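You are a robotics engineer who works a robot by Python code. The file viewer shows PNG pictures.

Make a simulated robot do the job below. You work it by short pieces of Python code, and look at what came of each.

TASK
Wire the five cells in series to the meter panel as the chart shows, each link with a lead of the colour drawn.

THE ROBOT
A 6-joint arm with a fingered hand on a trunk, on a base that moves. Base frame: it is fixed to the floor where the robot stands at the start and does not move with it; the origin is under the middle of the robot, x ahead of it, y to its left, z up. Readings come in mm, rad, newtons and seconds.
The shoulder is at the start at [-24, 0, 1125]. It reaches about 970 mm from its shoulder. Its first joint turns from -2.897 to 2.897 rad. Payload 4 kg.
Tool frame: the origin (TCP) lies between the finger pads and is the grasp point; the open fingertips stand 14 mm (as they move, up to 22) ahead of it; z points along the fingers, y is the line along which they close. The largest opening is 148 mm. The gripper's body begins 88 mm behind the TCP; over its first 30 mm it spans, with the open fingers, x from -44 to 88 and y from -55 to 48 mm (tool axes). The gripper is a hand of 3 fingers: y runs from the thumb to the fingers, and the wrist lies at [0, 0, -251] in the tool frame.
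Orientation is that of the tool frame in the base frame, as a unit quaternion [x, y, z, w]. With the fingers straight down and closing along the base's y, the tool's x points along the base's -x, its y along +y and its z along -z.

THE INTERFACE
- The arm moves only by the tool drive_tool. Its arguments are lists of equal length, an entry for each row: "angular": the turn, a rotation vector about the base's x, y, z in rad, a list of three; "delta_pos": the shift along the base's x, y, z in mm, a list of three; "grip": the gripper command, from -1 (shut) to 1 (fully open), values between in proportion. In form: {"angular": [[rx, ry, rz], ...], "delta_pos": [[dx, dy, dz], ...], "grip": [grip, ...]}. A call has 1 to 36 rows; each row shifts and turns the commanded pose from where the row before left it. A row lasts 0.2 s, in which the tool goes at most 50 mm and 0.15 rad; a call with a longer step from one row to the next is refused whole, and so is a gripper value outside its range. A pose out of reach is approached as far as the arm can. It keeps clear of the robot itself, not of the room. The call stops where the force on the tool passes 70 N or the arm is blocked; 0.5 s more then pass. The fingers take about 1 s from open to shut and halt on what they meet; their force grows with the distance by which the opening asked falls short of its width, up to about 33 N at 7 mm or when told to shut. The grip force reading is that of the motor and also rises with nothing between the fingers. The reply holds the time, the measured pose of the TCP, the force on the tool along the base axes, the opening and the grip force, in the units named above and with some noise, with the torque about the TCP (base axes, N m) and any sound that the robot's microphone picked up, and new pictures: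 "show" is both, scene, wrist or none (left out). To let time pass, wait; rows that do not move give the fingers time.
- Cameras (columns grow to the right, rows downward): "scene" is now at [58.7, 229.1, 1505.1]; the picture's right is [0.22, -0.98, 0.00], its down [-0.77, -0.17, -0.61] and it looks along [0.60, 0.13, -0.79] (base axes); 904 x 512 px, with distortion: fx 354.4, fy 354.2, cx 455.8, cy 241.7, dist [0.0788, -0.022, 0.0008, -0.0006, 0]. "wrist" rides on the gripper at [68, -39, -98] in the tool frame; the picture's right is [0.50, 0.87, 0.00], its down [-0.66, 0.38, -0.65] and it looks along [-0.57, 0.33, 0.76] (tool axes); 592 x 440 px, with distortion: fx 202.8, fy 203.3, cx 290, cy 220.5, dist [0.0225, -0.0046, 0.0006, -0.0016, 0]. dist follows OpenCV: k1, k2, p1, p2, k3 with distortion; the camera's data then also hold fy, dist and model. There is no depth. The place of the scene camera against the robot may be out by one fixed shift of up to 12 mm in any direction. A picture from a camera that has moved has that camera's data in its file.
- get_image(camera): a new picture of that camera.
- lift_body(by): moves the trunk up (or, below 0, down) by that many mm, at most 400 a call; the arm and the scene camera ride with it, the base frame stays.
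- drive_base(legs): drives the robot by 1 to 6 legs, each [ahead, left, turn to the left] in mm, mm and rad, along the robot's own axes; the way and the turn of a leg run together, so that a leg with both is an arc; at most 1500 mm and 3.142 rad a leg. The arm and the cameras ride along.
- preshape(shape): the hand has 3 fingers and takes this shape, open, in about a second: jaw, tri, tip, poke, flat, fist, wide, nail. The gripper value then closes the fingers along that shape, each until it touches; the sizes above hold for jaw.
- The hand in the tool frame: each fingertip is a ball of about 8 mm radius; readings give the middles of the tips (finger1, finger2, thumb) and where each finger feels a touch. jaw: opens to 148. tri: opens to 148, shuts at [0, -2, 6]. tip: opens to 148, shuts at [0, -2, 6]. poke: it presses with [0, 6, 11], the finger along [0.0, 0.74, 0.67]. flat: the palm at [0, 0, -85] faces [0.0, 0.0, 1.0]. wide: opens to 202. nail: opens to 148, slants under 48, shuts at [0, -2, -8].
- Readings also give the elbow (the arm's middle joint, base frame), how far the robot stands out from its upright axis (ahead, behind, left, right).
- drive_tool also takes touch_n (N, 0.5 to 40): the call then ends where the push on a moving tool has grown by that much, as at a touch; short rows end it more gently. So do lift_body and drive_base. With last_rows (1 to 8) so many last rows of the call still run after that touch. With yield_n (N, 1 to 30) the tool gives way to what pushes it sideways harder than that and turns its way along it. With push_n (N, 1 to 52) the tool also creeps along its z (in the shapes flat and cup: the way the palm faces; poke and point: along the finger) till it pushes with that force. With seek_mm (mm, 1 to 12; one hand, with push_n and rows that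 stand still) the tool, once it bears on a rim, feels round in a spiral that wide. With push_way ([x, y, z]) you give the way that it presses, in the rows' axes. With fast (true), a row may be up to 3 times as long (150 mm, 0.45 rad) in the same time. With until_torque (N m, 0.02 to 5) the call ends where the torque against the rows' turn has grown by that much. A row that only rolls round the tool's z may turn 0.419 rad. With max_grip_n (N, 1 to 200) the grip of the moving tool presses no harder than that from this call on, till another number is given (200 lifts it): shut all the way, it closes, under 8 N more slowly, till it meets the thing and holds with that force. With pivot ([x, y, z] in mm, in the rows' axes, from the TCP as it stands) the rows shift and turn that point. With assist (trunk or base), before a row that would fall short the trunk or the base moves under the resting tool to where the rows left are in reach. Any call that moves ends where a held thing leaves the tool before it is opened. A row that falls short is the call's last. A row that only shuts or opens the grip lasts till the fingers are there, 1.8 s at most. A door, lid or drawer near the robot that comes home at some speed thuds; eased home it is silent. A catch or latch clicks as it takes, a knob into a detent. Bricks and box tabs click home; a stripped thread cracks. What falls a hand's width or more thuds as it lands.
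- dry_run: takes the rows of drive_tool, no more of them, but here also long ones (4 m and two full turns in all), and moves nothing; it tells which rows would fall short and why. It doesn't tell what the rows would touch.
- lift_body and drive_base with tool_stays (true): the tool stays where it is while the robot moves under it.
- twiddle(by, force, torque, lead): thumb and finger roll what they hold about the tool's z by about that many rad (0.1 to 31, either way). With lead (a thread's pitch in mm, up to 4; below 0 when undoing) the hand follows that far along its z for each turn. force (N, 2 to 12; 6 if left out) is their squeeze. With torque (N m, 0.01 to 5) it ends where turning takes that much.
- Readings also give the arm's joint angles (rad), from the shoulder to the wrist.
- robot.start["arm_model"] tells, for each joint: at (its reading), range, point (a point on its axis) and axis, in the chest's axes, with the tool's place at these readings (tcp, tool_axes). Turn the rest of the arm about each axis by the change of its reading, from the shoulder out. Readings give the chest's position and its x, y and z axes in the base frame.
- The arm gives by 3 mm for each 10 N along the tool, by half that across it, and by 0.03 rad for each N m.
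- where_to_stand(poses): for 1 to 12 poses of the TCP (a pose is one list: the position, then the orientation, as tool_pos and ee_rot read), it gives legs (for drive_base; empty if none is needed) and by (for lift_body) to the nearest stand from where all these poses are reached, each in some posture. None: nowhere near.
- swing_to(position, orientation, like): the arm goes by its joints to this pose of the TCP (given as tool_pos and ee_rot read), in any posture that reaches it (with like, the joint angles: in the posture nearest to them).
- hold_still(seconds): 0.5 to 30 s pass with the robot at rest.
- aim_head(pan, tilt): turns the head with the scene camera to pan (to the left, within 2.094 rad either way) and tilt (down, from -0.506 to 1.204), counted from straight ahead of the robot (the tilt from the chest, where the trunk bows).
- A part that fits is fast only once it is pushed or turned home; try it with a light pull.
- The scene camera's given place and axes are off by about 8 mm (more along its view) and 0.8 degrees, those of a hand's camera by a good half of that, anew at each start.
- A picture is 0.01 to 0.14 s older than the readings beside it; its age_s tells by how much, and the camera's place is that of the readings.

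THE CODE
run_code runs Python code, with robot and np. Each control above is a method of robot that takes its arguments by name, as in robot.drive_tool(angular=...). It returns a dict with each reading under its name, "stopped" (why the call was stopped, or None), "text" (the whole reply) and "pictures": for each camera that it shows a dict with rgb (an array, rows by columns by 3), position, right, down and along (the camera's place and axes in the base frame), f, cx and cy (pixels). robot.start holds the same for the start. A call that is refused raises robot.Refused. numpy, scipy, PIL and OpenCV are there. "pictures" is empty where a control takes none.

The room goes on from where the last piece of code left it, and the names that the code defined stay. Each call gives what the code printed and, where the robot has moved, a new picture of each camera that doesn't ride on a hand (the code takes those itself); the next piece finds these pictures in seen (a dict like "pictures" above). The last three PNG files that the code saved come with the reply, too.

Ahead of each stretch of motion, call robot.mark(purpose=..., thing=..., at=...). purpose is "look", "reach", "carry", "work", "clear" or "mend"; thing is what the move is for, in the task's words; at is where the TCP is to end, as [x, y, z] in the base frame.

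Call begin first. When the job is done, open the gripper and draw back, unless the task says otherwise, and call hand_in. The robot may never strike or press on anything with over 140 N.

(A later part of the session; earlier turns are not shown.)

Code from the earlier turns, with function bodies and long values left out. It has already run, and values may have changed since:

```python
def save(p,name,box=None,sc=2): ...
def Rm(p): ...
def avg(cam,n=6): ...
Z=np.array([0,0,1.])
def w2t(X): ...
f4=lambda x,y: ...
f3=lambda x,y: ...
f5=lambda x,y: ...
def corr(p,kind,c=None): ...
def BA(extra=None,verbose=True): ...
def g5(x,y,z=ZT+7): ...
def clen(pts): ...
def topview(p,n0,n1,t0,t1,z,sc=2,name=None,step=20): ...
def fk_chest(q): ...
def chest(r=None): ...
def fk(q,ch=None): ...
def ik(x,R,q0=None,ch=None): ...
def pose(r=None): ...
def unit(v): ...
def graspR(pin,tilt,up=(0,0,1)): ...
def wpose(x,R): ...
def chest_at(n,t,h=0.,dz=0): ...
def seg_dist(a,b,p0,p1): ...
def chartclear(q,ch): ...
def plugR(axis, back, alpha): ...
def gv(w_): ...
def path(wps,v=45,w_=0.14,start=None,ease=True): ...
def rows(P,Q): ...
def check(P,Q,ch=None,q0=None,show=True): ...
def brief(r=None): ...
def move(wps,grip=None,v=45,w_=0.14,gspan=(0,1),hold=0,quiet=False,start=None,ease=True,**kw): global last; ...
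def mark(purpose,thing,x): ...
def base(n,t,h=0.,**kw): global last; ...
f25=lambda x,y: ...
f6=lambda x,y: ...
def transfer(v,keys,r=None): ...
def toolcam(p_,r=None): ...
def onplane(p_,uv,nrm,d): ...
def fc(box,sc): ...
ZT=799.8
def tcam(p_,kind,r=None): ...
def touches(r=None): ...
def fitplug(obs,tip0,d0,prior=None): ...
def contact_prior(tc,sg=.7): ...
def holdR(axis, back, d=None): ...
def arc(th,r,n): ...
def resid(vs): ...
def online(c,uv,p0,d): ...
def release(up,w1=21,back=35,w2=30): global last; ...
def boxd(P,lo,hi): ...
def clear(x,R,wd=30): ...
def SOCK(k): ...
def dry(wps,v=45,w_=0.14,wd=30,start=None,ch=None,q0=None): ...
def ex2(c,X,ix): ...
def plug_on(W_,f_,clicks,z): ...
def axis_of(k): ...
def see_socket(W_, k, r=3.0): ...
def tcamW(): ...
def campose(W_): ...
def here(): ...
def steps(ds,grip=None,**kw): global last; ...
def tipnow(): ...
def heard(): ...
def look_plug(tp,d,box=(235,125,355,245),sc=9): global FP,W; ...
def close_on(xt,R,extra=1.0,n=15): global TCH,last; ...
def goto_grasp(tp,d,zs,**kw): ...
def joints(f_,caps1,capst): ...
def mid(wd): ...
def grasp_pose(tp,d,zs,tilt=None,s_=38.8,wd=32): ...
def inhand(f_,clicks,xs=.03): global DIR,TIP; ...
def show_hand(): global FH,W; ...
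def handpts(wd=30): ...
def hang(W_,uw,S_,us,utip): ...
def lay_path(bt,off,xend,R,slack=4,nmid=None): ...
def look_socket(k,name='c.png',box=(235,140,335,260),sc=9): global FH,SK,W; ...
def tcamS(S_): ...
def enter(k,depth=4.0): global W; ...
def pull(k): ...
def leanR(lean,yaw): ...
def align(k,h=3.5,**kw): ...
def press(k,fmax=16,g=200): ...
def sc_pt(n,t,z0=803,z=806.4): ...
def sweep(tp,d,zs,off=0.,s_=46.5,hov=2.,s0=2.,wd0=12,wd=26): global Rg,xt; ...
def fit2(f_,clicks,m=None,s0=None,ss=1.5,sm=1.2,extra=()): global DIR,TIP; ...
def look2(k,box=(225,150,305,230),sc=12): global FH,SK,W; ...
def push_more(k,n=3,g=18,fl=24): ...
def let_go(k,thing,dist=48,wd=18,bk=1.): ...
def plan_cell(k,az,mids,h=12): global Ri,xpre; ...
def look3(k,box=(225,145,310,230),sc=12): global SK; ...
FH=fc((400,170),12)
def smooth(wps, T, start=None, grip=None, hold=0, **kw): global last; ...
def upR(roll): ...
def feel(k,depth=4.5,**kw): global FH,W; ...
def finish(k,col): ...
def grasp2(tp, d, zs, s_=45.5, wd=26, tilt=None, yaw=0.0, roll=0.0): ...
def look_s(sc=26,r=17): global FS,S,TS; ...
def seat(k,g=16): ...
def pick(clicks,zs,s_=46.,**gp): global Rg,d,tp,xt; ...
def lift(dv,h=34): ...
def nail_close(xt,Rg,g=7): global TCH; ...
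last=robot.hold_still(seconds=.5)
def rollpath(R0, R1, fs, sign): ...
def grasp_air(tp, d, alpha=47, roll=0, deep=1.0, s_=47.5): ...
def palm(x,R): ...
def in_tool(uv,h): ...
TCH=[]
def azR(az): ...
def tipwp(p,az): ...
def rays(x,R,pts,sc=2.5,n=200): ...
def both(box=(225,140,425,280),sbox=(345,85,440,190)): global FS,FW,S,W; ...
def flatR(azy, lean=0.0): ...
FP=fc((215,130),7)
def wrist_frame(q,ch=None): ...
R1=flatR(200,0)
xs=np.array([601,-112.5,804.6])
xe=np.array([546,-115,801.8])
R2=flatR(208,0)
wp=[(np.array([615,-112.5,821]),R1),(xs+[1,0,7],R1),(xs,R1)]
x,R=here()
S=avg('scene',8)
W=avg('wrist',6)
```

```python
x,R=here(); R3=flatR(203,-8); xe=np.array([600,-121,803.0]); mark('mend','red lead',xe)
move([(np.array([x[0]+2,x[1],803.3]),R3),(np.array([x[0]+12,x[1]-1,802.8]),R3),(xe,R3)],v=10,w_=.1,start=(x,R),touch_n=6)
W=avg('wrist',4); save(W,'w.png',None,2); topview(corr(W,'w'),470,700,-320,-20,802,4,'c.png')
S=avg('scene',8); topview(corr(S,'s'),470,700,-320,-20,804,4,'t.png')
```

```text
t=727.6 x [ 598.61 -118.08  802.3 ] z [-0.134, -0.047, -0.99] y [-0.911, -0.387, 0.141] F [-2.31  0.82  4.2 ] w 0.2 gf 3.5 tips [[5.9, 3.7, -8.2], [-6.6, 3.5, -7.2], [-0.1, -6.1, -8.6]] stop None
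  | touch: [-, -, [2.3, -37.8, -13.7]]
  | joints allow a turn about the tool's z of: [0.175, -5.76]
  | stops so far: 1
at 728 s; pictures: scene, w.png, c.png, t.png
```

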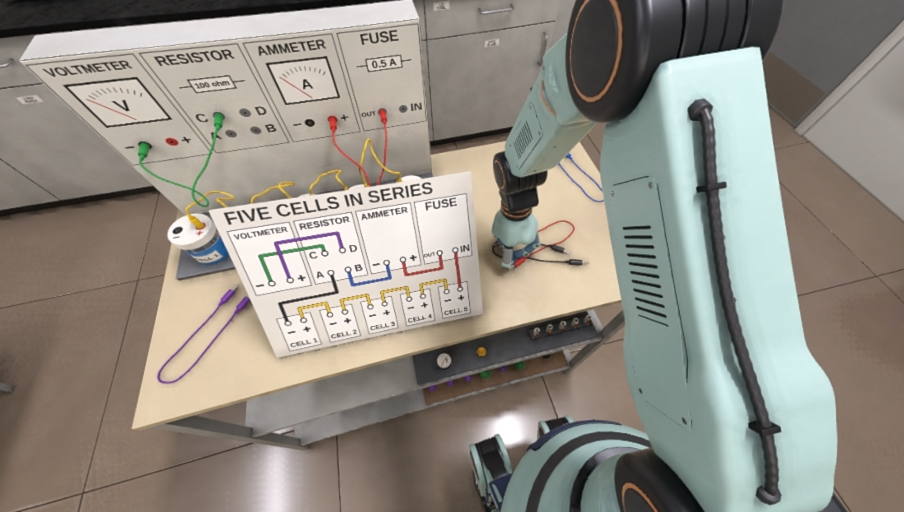

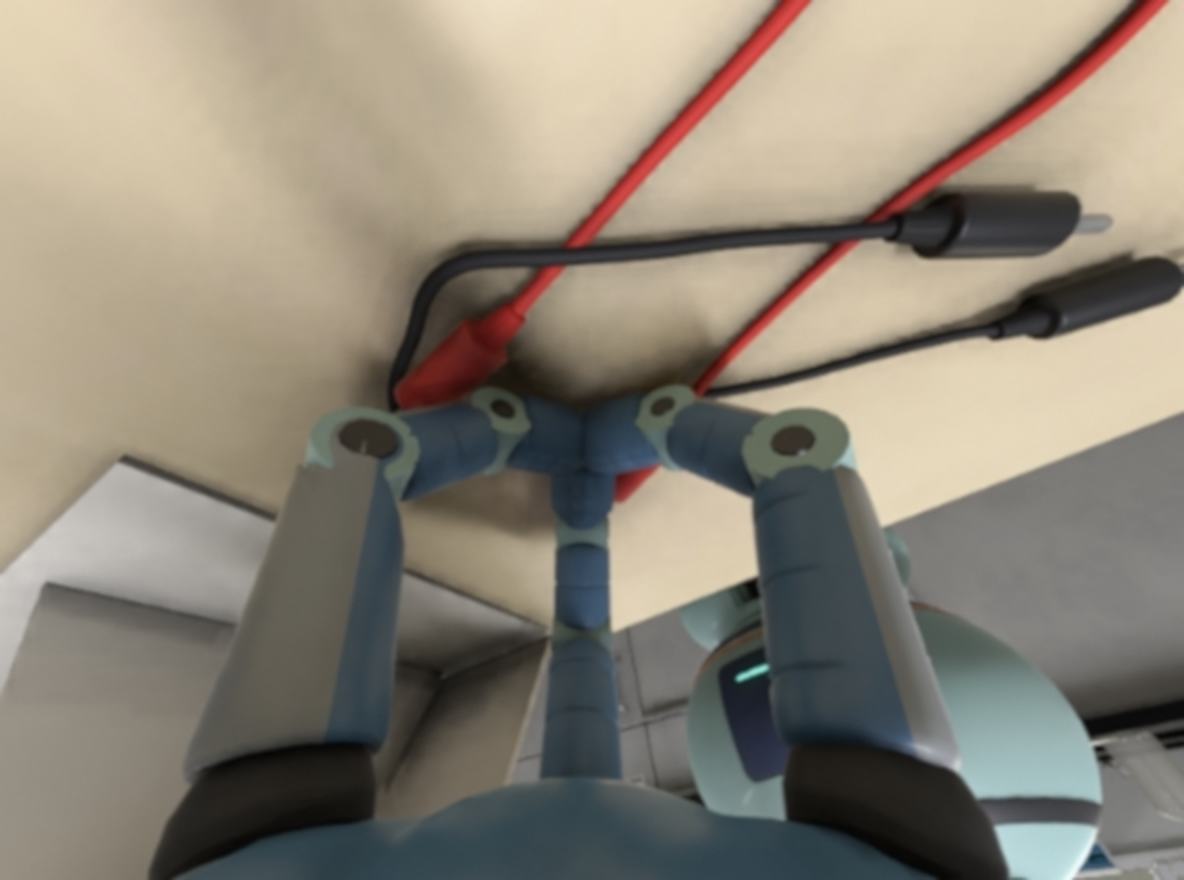

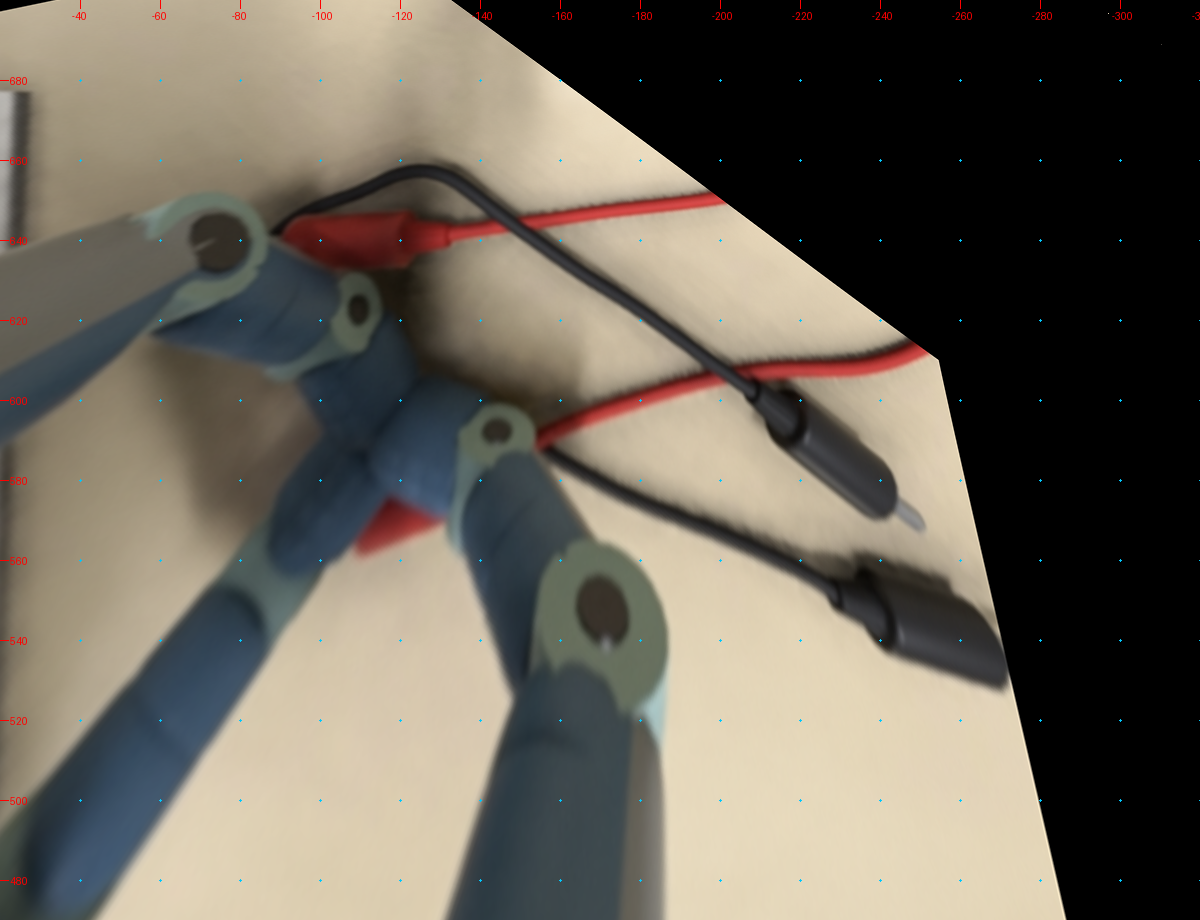

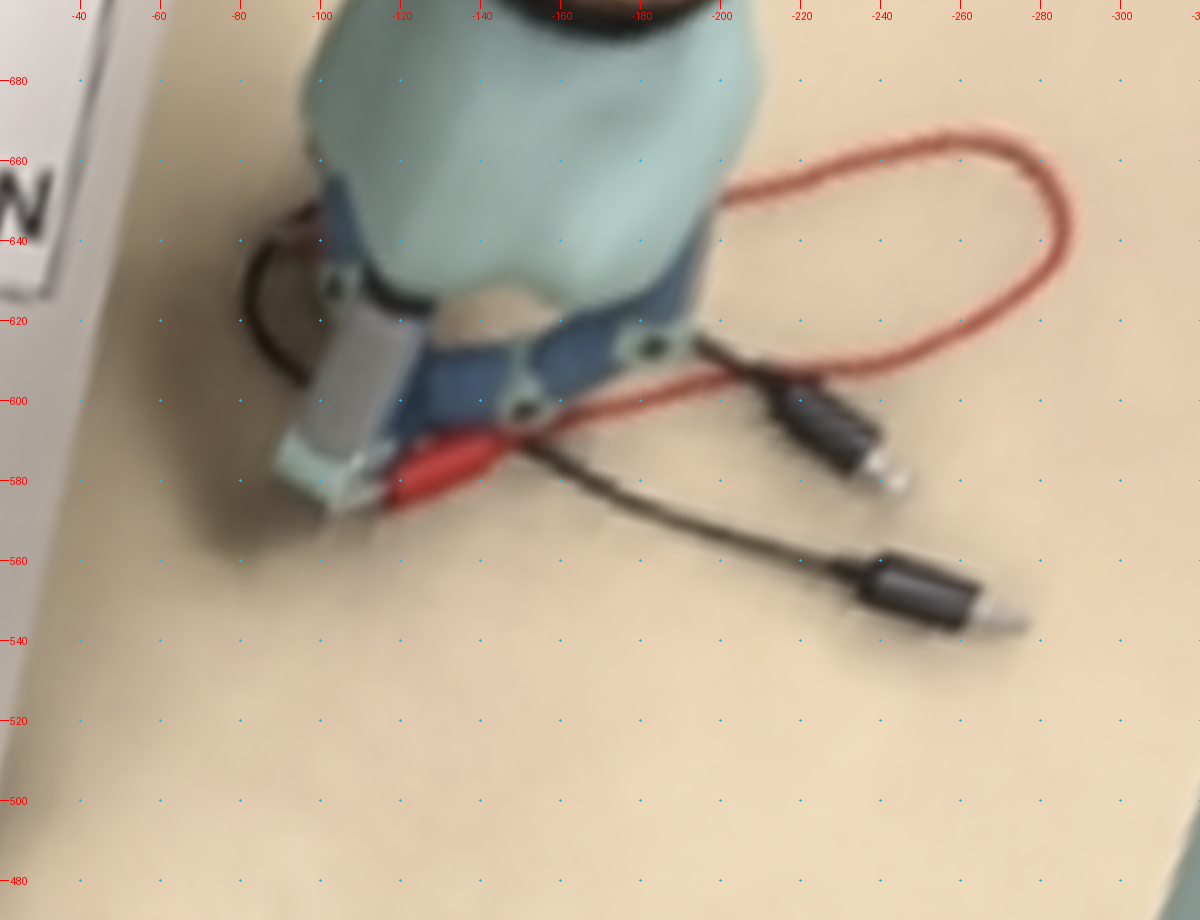

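```python
x,R=here(); print(x,last['joint angles'])
for bc,azd in [((495,-140),150),((497,-135),135),((500,-130),120),((500,-125),110)]:
    dd=np.array([np.cos(np.radians(azd)),np.sin(np.radians(azd)),0]); tq=np.array([*bc,806.2])+dd*28.7
    xq,Rq=grasp_pose(tq,dd,ZT,s_=45.5,wd=26); Rb_=flatR(azd+90,0)
    print(bc,azd,'tip',tq,'xq',xq)
    dry([(np.array([*bc,825.]),Rb_),(xq+[0,0,12],Rq),(xq,Rq)],v=20,wd=26,start=(x+[0,0,20],flatR(203,0)))
```

```text
[ 600.03 -119.29  801.51] [0.04, 0.703, 0.0, 1.901, -0.093, 0.543, 2.782]
(495, -140) 150 tip [ 470.15 -125.65  806.2 ] xq [ 497.99 -141.73  806.19]
rows 20 ikerr 0.0 maxdq 0.33 chart fore/hand 118 102 q min [0.07, 0.49, 1.92, 0.02, 0.17, 0.08] max [0.28, 0.76, 2.36, 0.46, 0.87, 2.65] end [0.25, 0.76, 1.92, 0.22, 0.86, 0.08]
{'panel': (245, 12, 0), 'chart': (47, 15, 20), 'table': (0, 0, 20), 'lids': (158, 12, 0), 'plugs': (207, 12, 0)}
(497, -135) 135 tip [ 476.71 -114.71  806.2 ] xq [ 499.44 -137.44  806.19]
rows 19 ikerr 0.0 maxdq 0.42 chart fore/hand 118 102 q min [0.07, 0.49, 1.97, 0.02, 0.16, 0.15] max [0.32, 0.75, 2.36, 0.61, 0.83, 2.65] end [0.3, 0.75, 1.97, 0.37, 0.82, 0.15]
{'panel': (245, 12, 0), 'chart': (56, 15, 18), 'table': (0, 0, 19), 'lids': (158, 12, 0), 'plugs': (207, 12, 0)}
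(500, -130) 120 tip [ 485.65 -105.15  806.2 ] xq [ 501.73 -132.99  806.19]
rows 19 ikerr 0.0 maxdq 0.46 chart fore/hand 118 102 q min [0.07, 0.5, 2.02, 0.02, 0.16, 0.2] max [0.36, 0.73, 2.35, 0.79, 0.78, 2.65] end [0.35, 0.73, 2.02, 0.54, 0.77, 0.2]
{'panel': (245, 12, 0), 'chart': (58, 7, 0), 'table': (0, 0, 19), 'lids': (158, 12, 0), 'plugs': (207, 12, 0)}
(500, -125) 110 tip [490.18 -98.03 806.2 ] xq [ 501.18 -128.25  806.19]
rows 19 ikerr 0.0 maxdq 0.50 chart fore/hand 118 102 q min [0.07, 0.49, 2.03, 0.02, 0.16, 0.21] max [0.38, 0.72, 2.36, 0.95, 0.73, 2.65] end [0.38, 0.72, 2.08, 0.68, 0.72, 0.21]
{'panel': (245, 12, 0), 'chart': (57, 7, 1), 'table': (0, 5, 19), 'lids': (158, 12, 0), 'plugs': (207, 12, 0)}
at 728 s; pictures: none, as the robot has not moved
```

```python
x,R=here(); d=unit(np.array([-.4,.92,0])); bc=np.array([579.5,-128,806.2]); tp=bc+28.7*d; Rp=flatR(203.5,0)
xb=bc+Rp@np.array([0,4.3,0]); xb[2]=802.8; mark('reach','red lead',xb)
move([(x+[-2,-1,14],Rp),(xb*.6+x*.4+[0,0,21],Rp),(xb+[0,0,19],Rp)],grip=gv(24),gspan=(.15,.9),v=10,start=(x,R),hold=1)
look_plug(tp,d,(225,125,345,245))
S=avg('scene',8); topview(corr(S,'s'),470,700,-320,-20,804,4,'t.png')
```

```text
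t=729.4 x [ 576.5  -129.12  822.1 ] z [-0.002, -0.004, -1.0] y [-0.919, -0.395, 0.003] F [0.27 0.07 0.3 ] w 23.4 gf 0.1 tips [[17.1, 9.4, -7.0], [-16.7, 9.6, -7.9], [0.1, -19.6, -8.3]] stop None
  | joints allow a turn about the tool's z of: [0.349, -5.585]
  | stops so far: 1
pred {'tip': [373.0, 934.0], 'front': [458.0, 807.0], 'back': [631.0, 548.0], 'rel': [707.0, 434.0]}
at 729 s; pictures: scene, c.png, t.png
```

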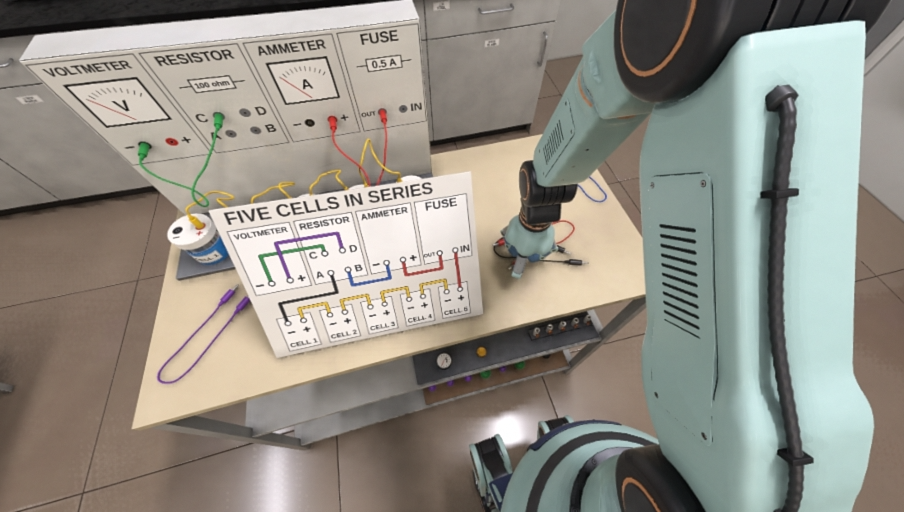

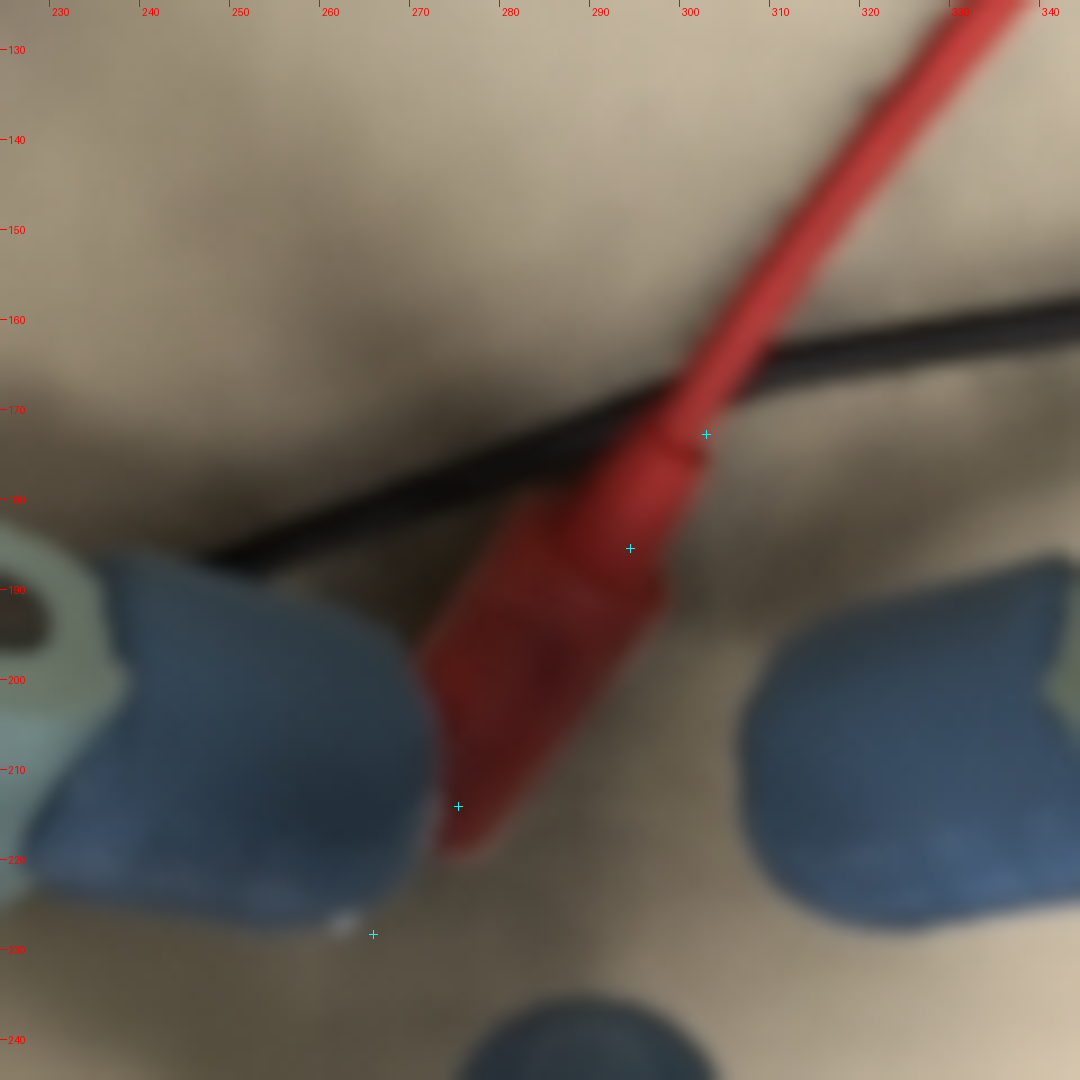

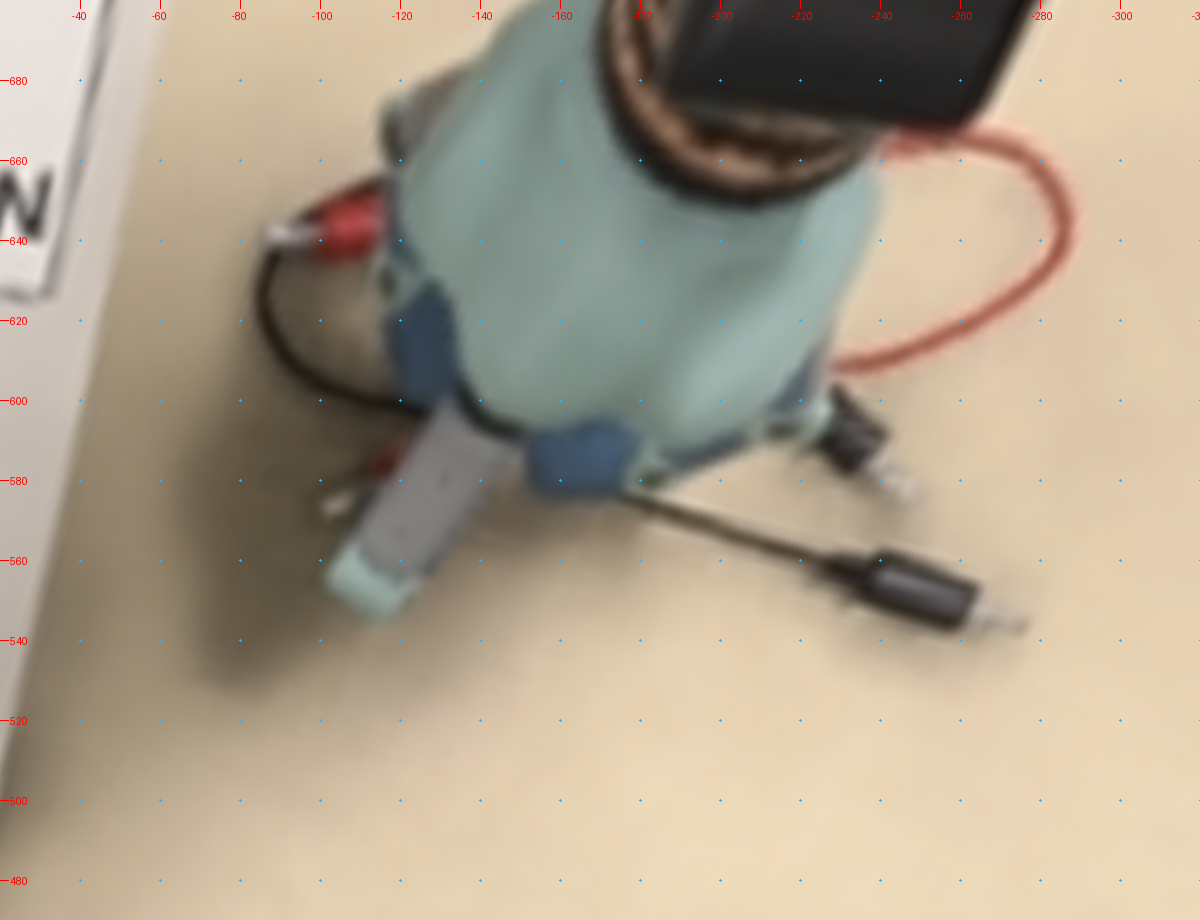

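```python
tp,d=plug_on(W,FP,{'tip':(342,922),'front':(425,795),'back':(592,545),'rel':(680,435)},ZT)
xb=tp-28.3*d+Rp@np.array([0,4.3,0]); xb[2]=802.4; x,R=here(); e=xb-x; print(xb,e)
steps([np.array([e[0],e[1],0])+[0,0,-5],[0,0,-5]]+[[0,0,(e[2]+10)/5]]*5,touch_n=4.5); print(here()[0]-xb,w2t(last['force']),touches(),last['stopped'])
steps([0*Z]*3,grip=[gv(17),gv(10),-1.],max_grip_n=4); brief()
W=avg('wrist',4); save(W,'w.png',(180,100,420,300),5)
```

```text
plug tip [570.57 -99.96 806.2 ] dir [-0.38  0.93 -0.  ] scale 0.98
[ 577.36 -127.87  802.4 ] [  0.41   2.17 -19.23]
[-0.46 -0.25  1.78] [0.38 0.24 0.6 ] [None, None, None] None
t=732.6 x [ 576.86 -127.35  803.4 ] z [-0.002, -0.004, -1.0] y [-0.919, -0.395, 0.003] F [ 0.53 -0.67  0.5 ] w 16.8 gf 2.9 tips [[13.0, 8.3, -8.8], [-13.8, 9.6, -9.3], [0.0, -16.4, -7.5]] stop None
  | mean force: [0.17, 0.15, 0.03]
  | touch: [[9.4, 1.1, -2.4], [-11.1, 3.5, -3.4], [1.5, -10.4, -4.6]]
  | joints allow a turn about the tool's z of: [0.349, -5.585]
  | stops so far: 1
at 733 s; pictures: scene, w.png
```

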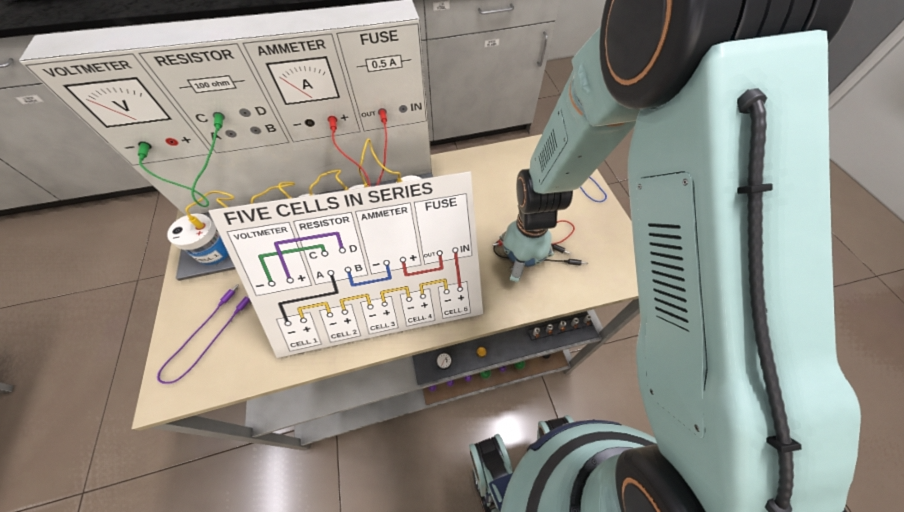

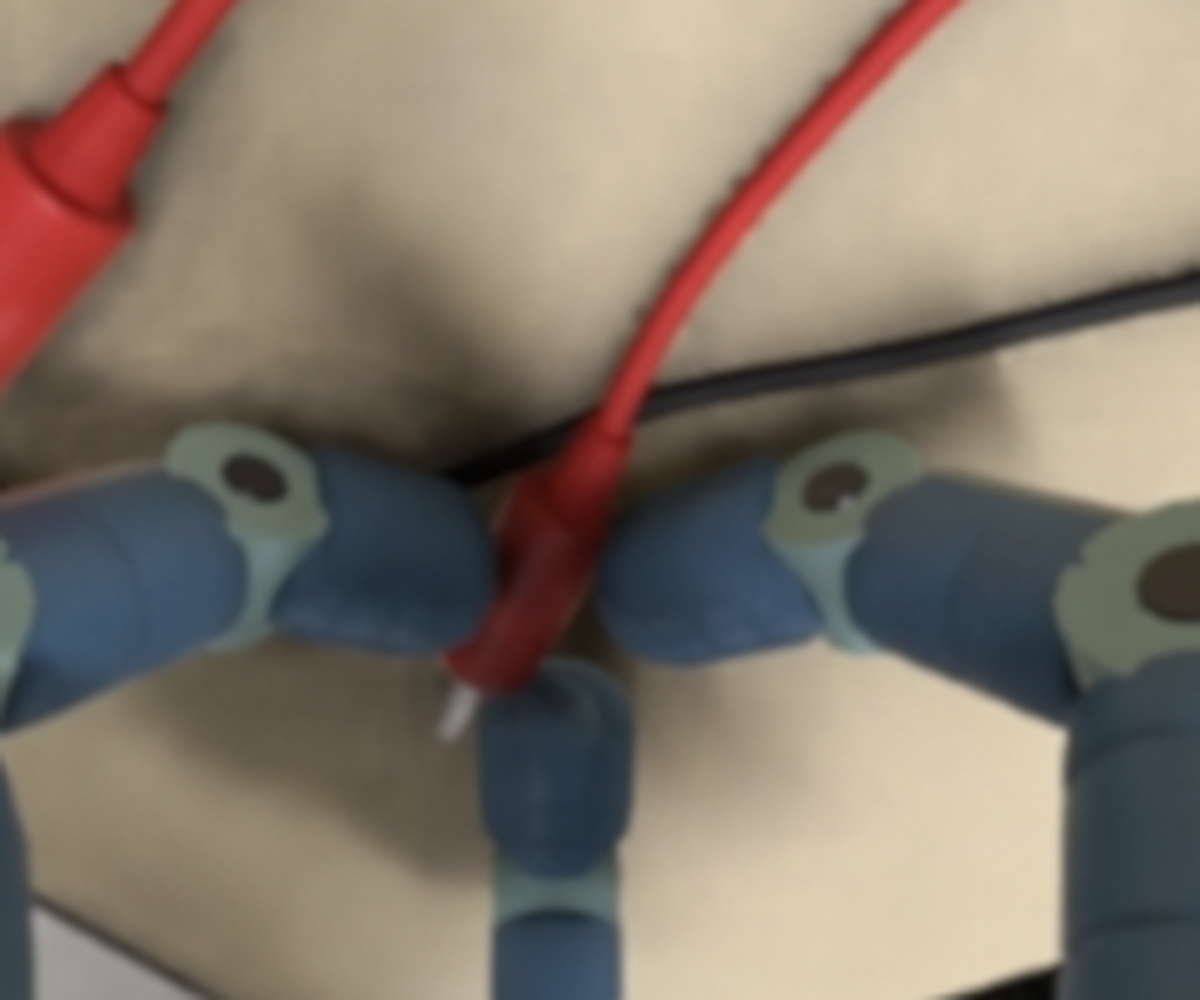

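```python
x,R=here(); R4=flatR(228,0); xe=np.array([497,-137,0])+R4@np.array([0,4.3,0]); xe[2]=803.2; mark('carry','red lead',xe)
move([(x+[-1,0,6],R),(x*.6+xe*.4+[0,0,8],flatR(213,0)),(xe+[4,0,5],R4),(xe+[0,0,1],R4)],v=11,start=(x,R))
W=avg('wrist',4); save(W,'w.png',None,2); topview(corr(W,'w'),440,680,-320,-20,802,4,'c.png')
```

```text
t=735.1 x [ 494.26 -141.16  803.6 ] z [0.001, 0.002, -1.0] y [-0.669, -0.743, -0.002] F [ 1.11 -1.26  1.5 ] w 15.9 gf 2.9 tips [[12.9, 7.6, -7.7], [-12.8, 8.1, -9.0], [0.0, -16.4, -7.5]] stop None
  | touch: [[11.2, 0.7, -2.3], [-10.2, 3.0, -5.1], [1.5, -9.9, -4.6]]
  | joints allow a turn about the tool's z of: [1.222, -5.061]
  | stops so far: 1
at 735 s; pictures: scene, w.png, c.png
```

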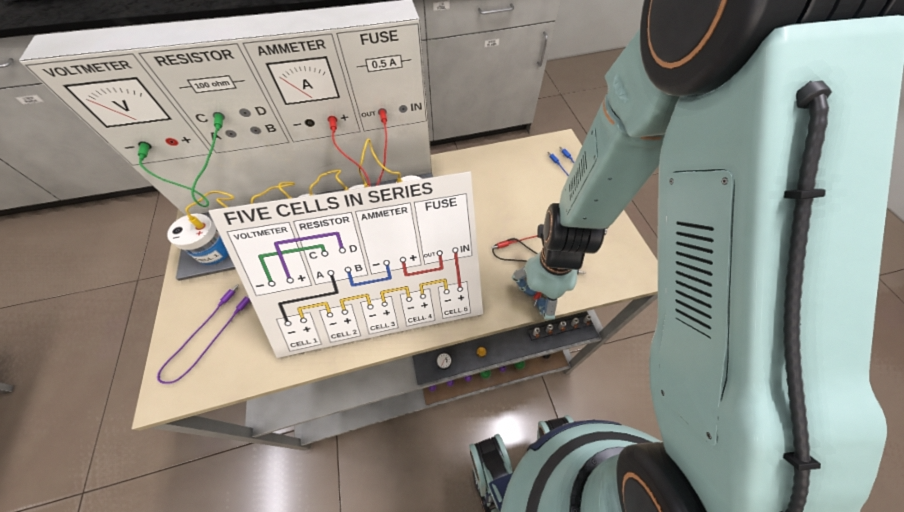

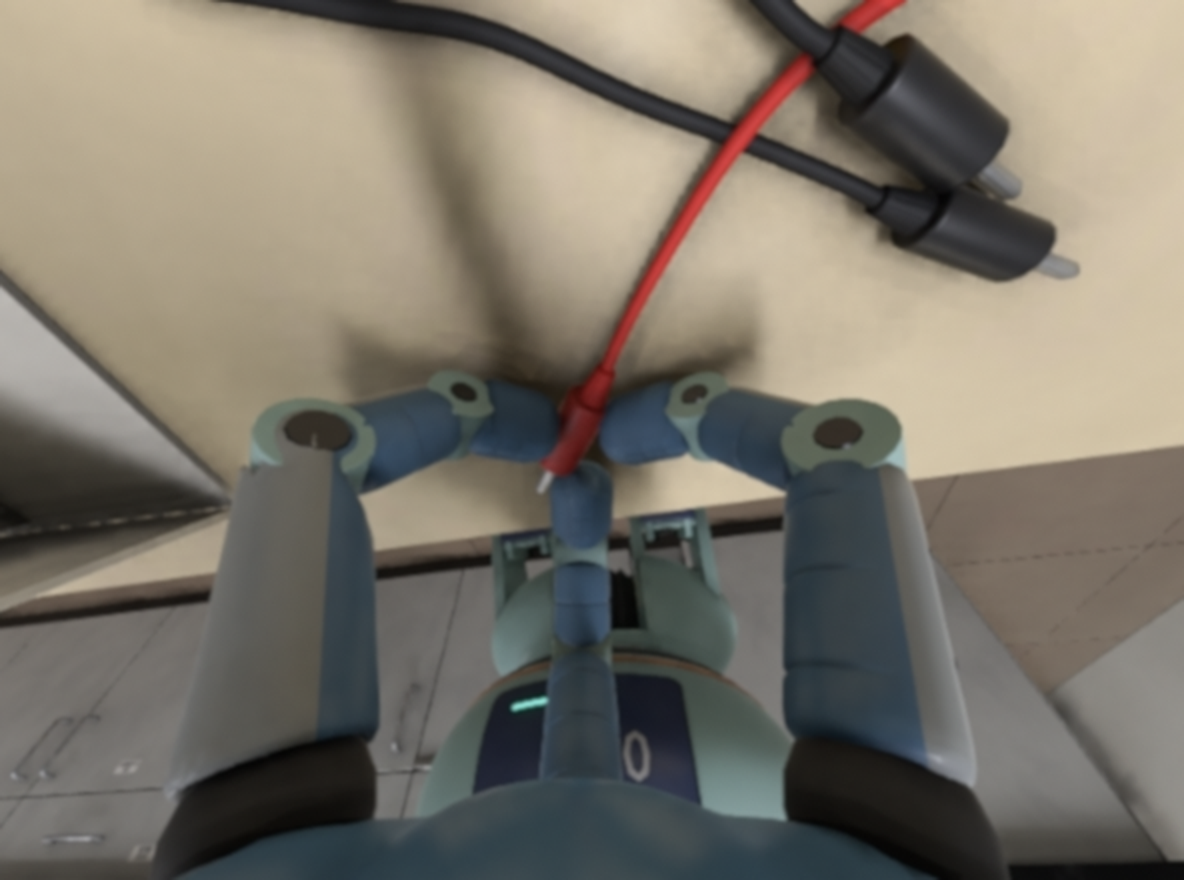

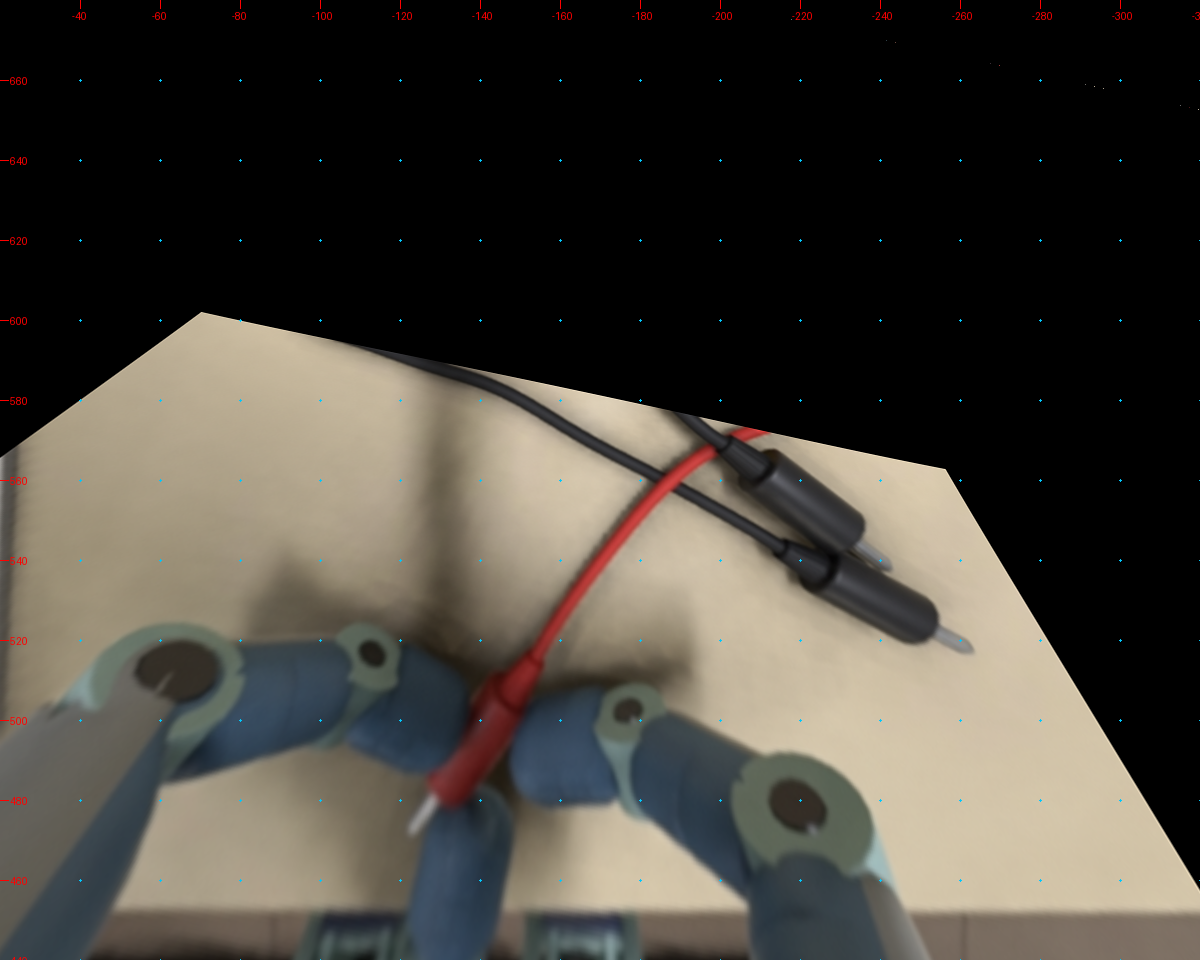

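```python
x,R=here(); d=unit(np.array([-.82,.57,0])); tp=np.array([474.5,-122.5,806.2]); xt,Rg=grasp_pose(tp,d,ZT,s_=45.5,wd=26)
mark('reach','red lead',xt)
Rs=rollpath(R,Rg,[.3,.75],-1)
wp=[(x+[0,0,15],R),(x+[2,-1,25],Rs[0]),(xt+[0,0,21],Rs[1]),(xt+[0,0,10],Rg)]
o=dry(wp,v=14,wd=26)
steps([0*Z]*2,grip=[gv(22),gv(26)])
move(wp,v=14,start=(x,R),hold=1)
look_plug(tp,d,(225,125,345,245))
```

```text
roll -97 tilt 30
rows 15 ikerr 0.0 maxdq 0.20 chart fore/hand 189 138 q min [0.15, 0.51, 1.93, 0.18, 0.1, 0.11] max [0.27, 0.73, 2.36, 0.29, 0.87, 1.97] end [0.27, 0.73, 1.93, 0.26, 0.87, 0.11]
{'panel': (296, 15, 7), 'chart': (48, 15, 12), 'table': (4, 0, 0), 'lids': (194, 15, 10), 'plugs': (236, 15, 10)}
every row is in reach
t=739.6 x [ 499.83 -139.5   815.5 ] z [-0.416, 0.287, -0.863] y [0.712, -0.487, -0.505] F [-0.57  0.23  0.8 ] w 25.3 gf 0.0 tips [[17.3, 9.2, -8.1], [-17.6, 9.8, -8.7], [0.1, -21.5, -8.4]] stop None
  | joints allow a turn about the tool's z of: [2.793, -2.967]
  | stops so far: 1
pred {'tip': [335.0, 528.0], 'front': [492.0, 666.0], 'back': [768.0, 907.0], 'rel': [875.0, 1001.0]}
at 740 s; pictures: scene, c.png
```

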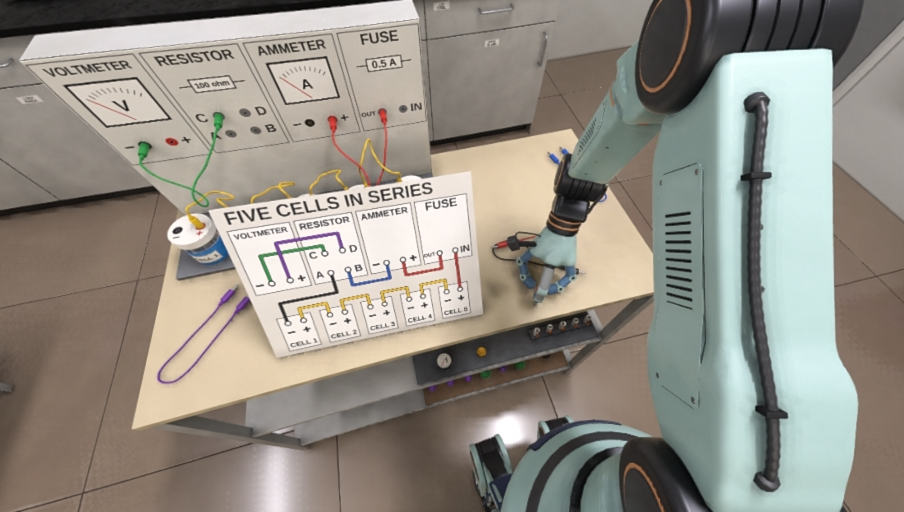

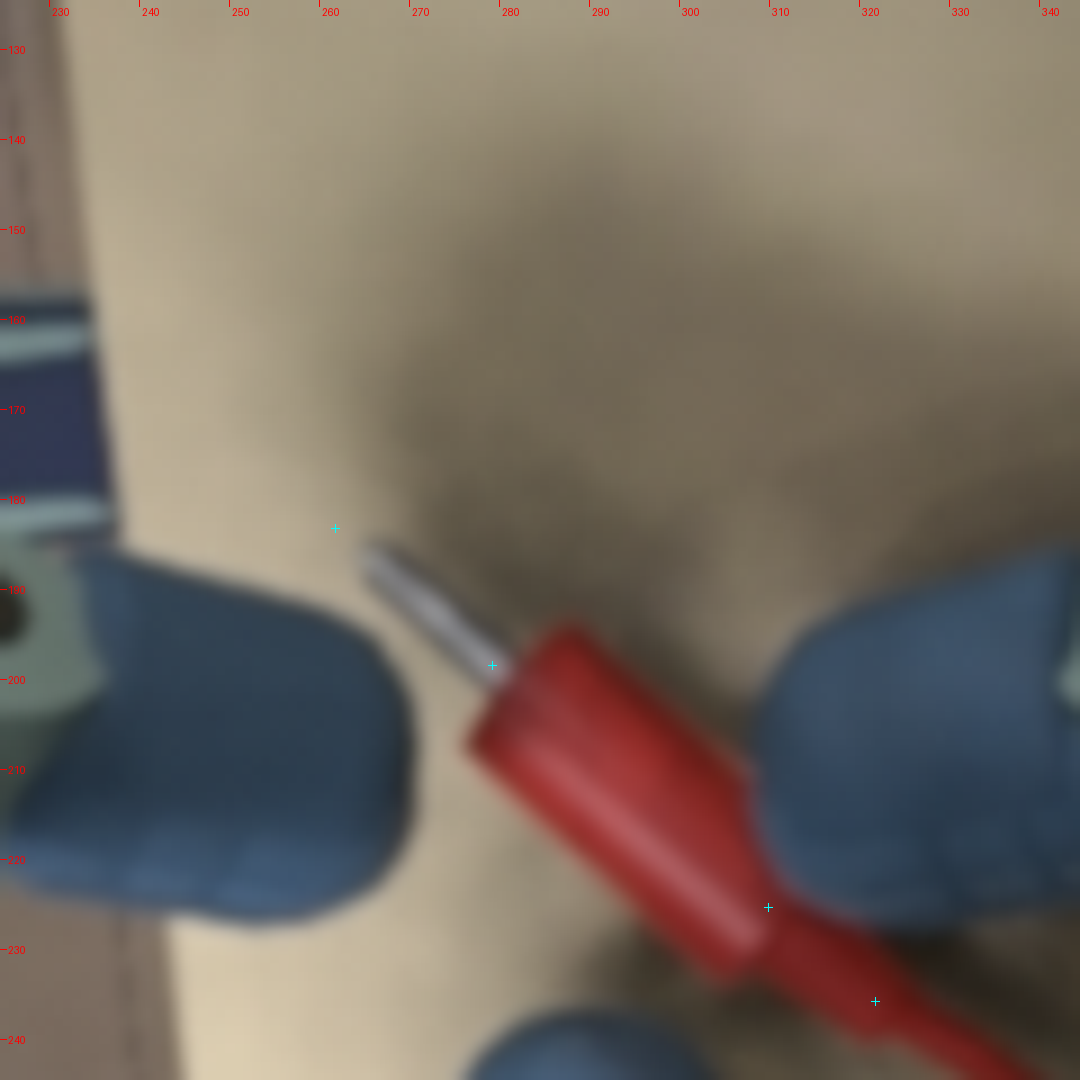

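```python
pick({'tip':(364,550),'front':(520,685),'back':(787,922),'rel':(895,1010)},ZT)
mark('carry','red lead',here()[0]+[4,-3,34]); lift((4,-3))
```

```text
plug tip [ 476.34 -123.52  806.2 ] dir [-0.82  0.57 -0.  ] scale 0.97
[ 4.6  -3.35 -8.68] turn 0.3
down [-0.19  0.02  1.34] [ 0.22 -0.6   2.8 ] [[17.8, 15.7, -1.2], [-17.5, 15.8, -2.7], None]
closed [[12.0, 7.0, -11.2], [-11.9, 7.1, -11.0], [-0.3, -16.4, -10.2]] [None, None, [1.0, -10.8, -2.9]] 5.0 [-1.17  2.11  7.2 ]
t=749.0 x [ 512.27 -145.98  836.3 ] z [-0.413, 0.287, -0.864] y [0.712, -0.49, -0.503] F [ 0.09 -0.05 -0.2 ] w 0.0 gf 4.7 tips [[7.5, 3.9, -6.7], [-6.5, 4.0, -6.8], [-0.9, -8.4, -7.9]] stop None
  | joints allow a turn about the tool's z of: [2.793, -3.142]
  | stops so far: 1
at 749 s; pictures: scene, c.png
```

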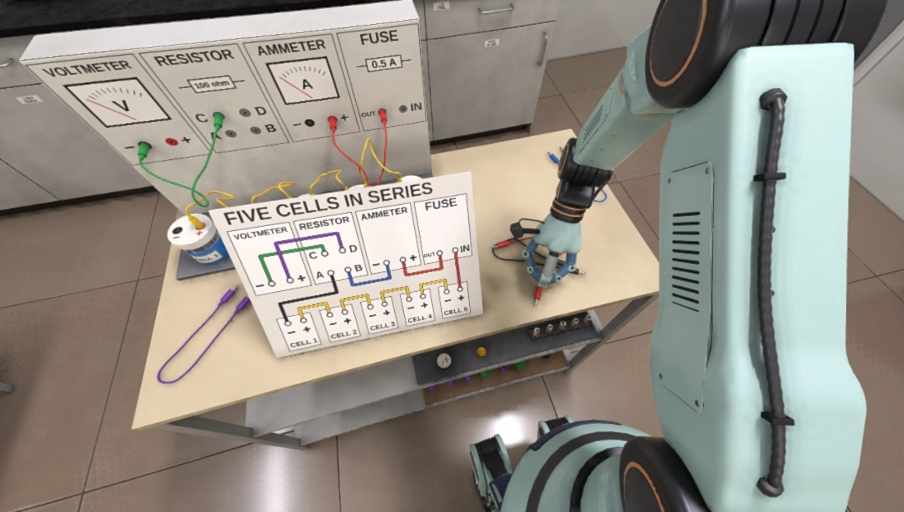

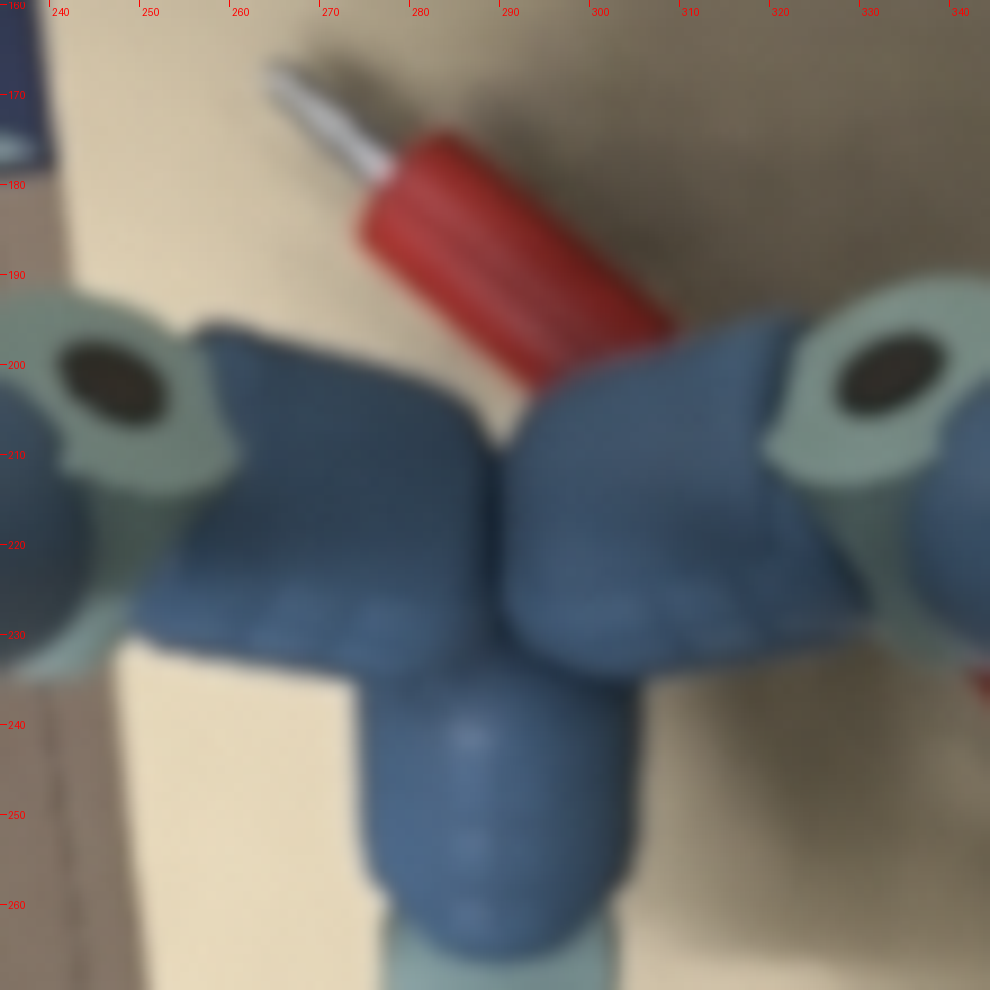

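```python
def nail_close(xt,Rg,g=7):
    global TCH
    for it in range(3):
        x,_=here(); e=xt-x; k=max(2,int(np.ceil((-e[2]+2)/1.6)))
        steps([np.array([e[0]*(i==0),e[1]*(i==0),0])*(it==0)+[0,0,min(e[2]-2,-2)/k] for i in range(k)],touch_n=3.5); e=here()[0]-xt; print('down',e,w2t(last['force']),touches())
        if any(touches()) and e[2]<2.5 or e[2]<-1.5: break
    dd=(Rg@np.array([0,5.5,0])+[0,0,-.7])/3
    steps([dd]*3+[0*dd],grip=[gv(19),gv(12),gv(6),-1.],max_grip_n=g); print('closed',last['fingertips'],touches(),last['gripper_force'],w2t(last['force'])); TCH=[]
    for g2 in (10,13):
        if all(touches()[:2]): break
        steps([[0,0,.5],0*Z,0*Z],grip=-1.,max_grip_n=g2); print('more',g2,last['fingertips'],touches(),last['gripper_force'],w2t(last['force']))
    return all(touches()[:2])
tp2,d2=plug_on(W,FH,{'tip':(268,68),'front':(402,183)},ZT); tp=tp2; d=unit(d+d2)
xt,Rg2=grasp_pose(tp,d,ZT,s_=46,wd=26); x,R=here(); mark('mend','red lead',xt)
move([(xt+[0,0,10],Rg)],grip=gv(26),gspan=(0,.6),v=8,start=(x,R),hold=1)
look_plug(tp,d,(225,125,345,245))
```

```text
plug tip [ 477.71 -123.72  806.2 ] dir [-0.82  0.57  0.  ] scale 0.98
t=750.1 x [ 503.33 -143.37  816.5 ] z [-0.404, 0.287, -0.869] y [0.711, -0.498, -0.495] F [-0.57 -0.94 -0.1 ] w 25.1 gf 0.1 tips [[18.0, 11.0, -8.1], [-18.0, 9.9, -8.0], [-0.5, -21.4, -7.8]] stop None
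  | joints allow a turn about the tool's z of: [2.793, -2.967]
  | stops so far: 1
pred {'tip': [318.0, 480.0], 'front': [476.0, 614.0], 'back': [756.0, 850.0], 'rel': [865.0, 941.0]}
at 750 s; pictures: scene, c.png
```

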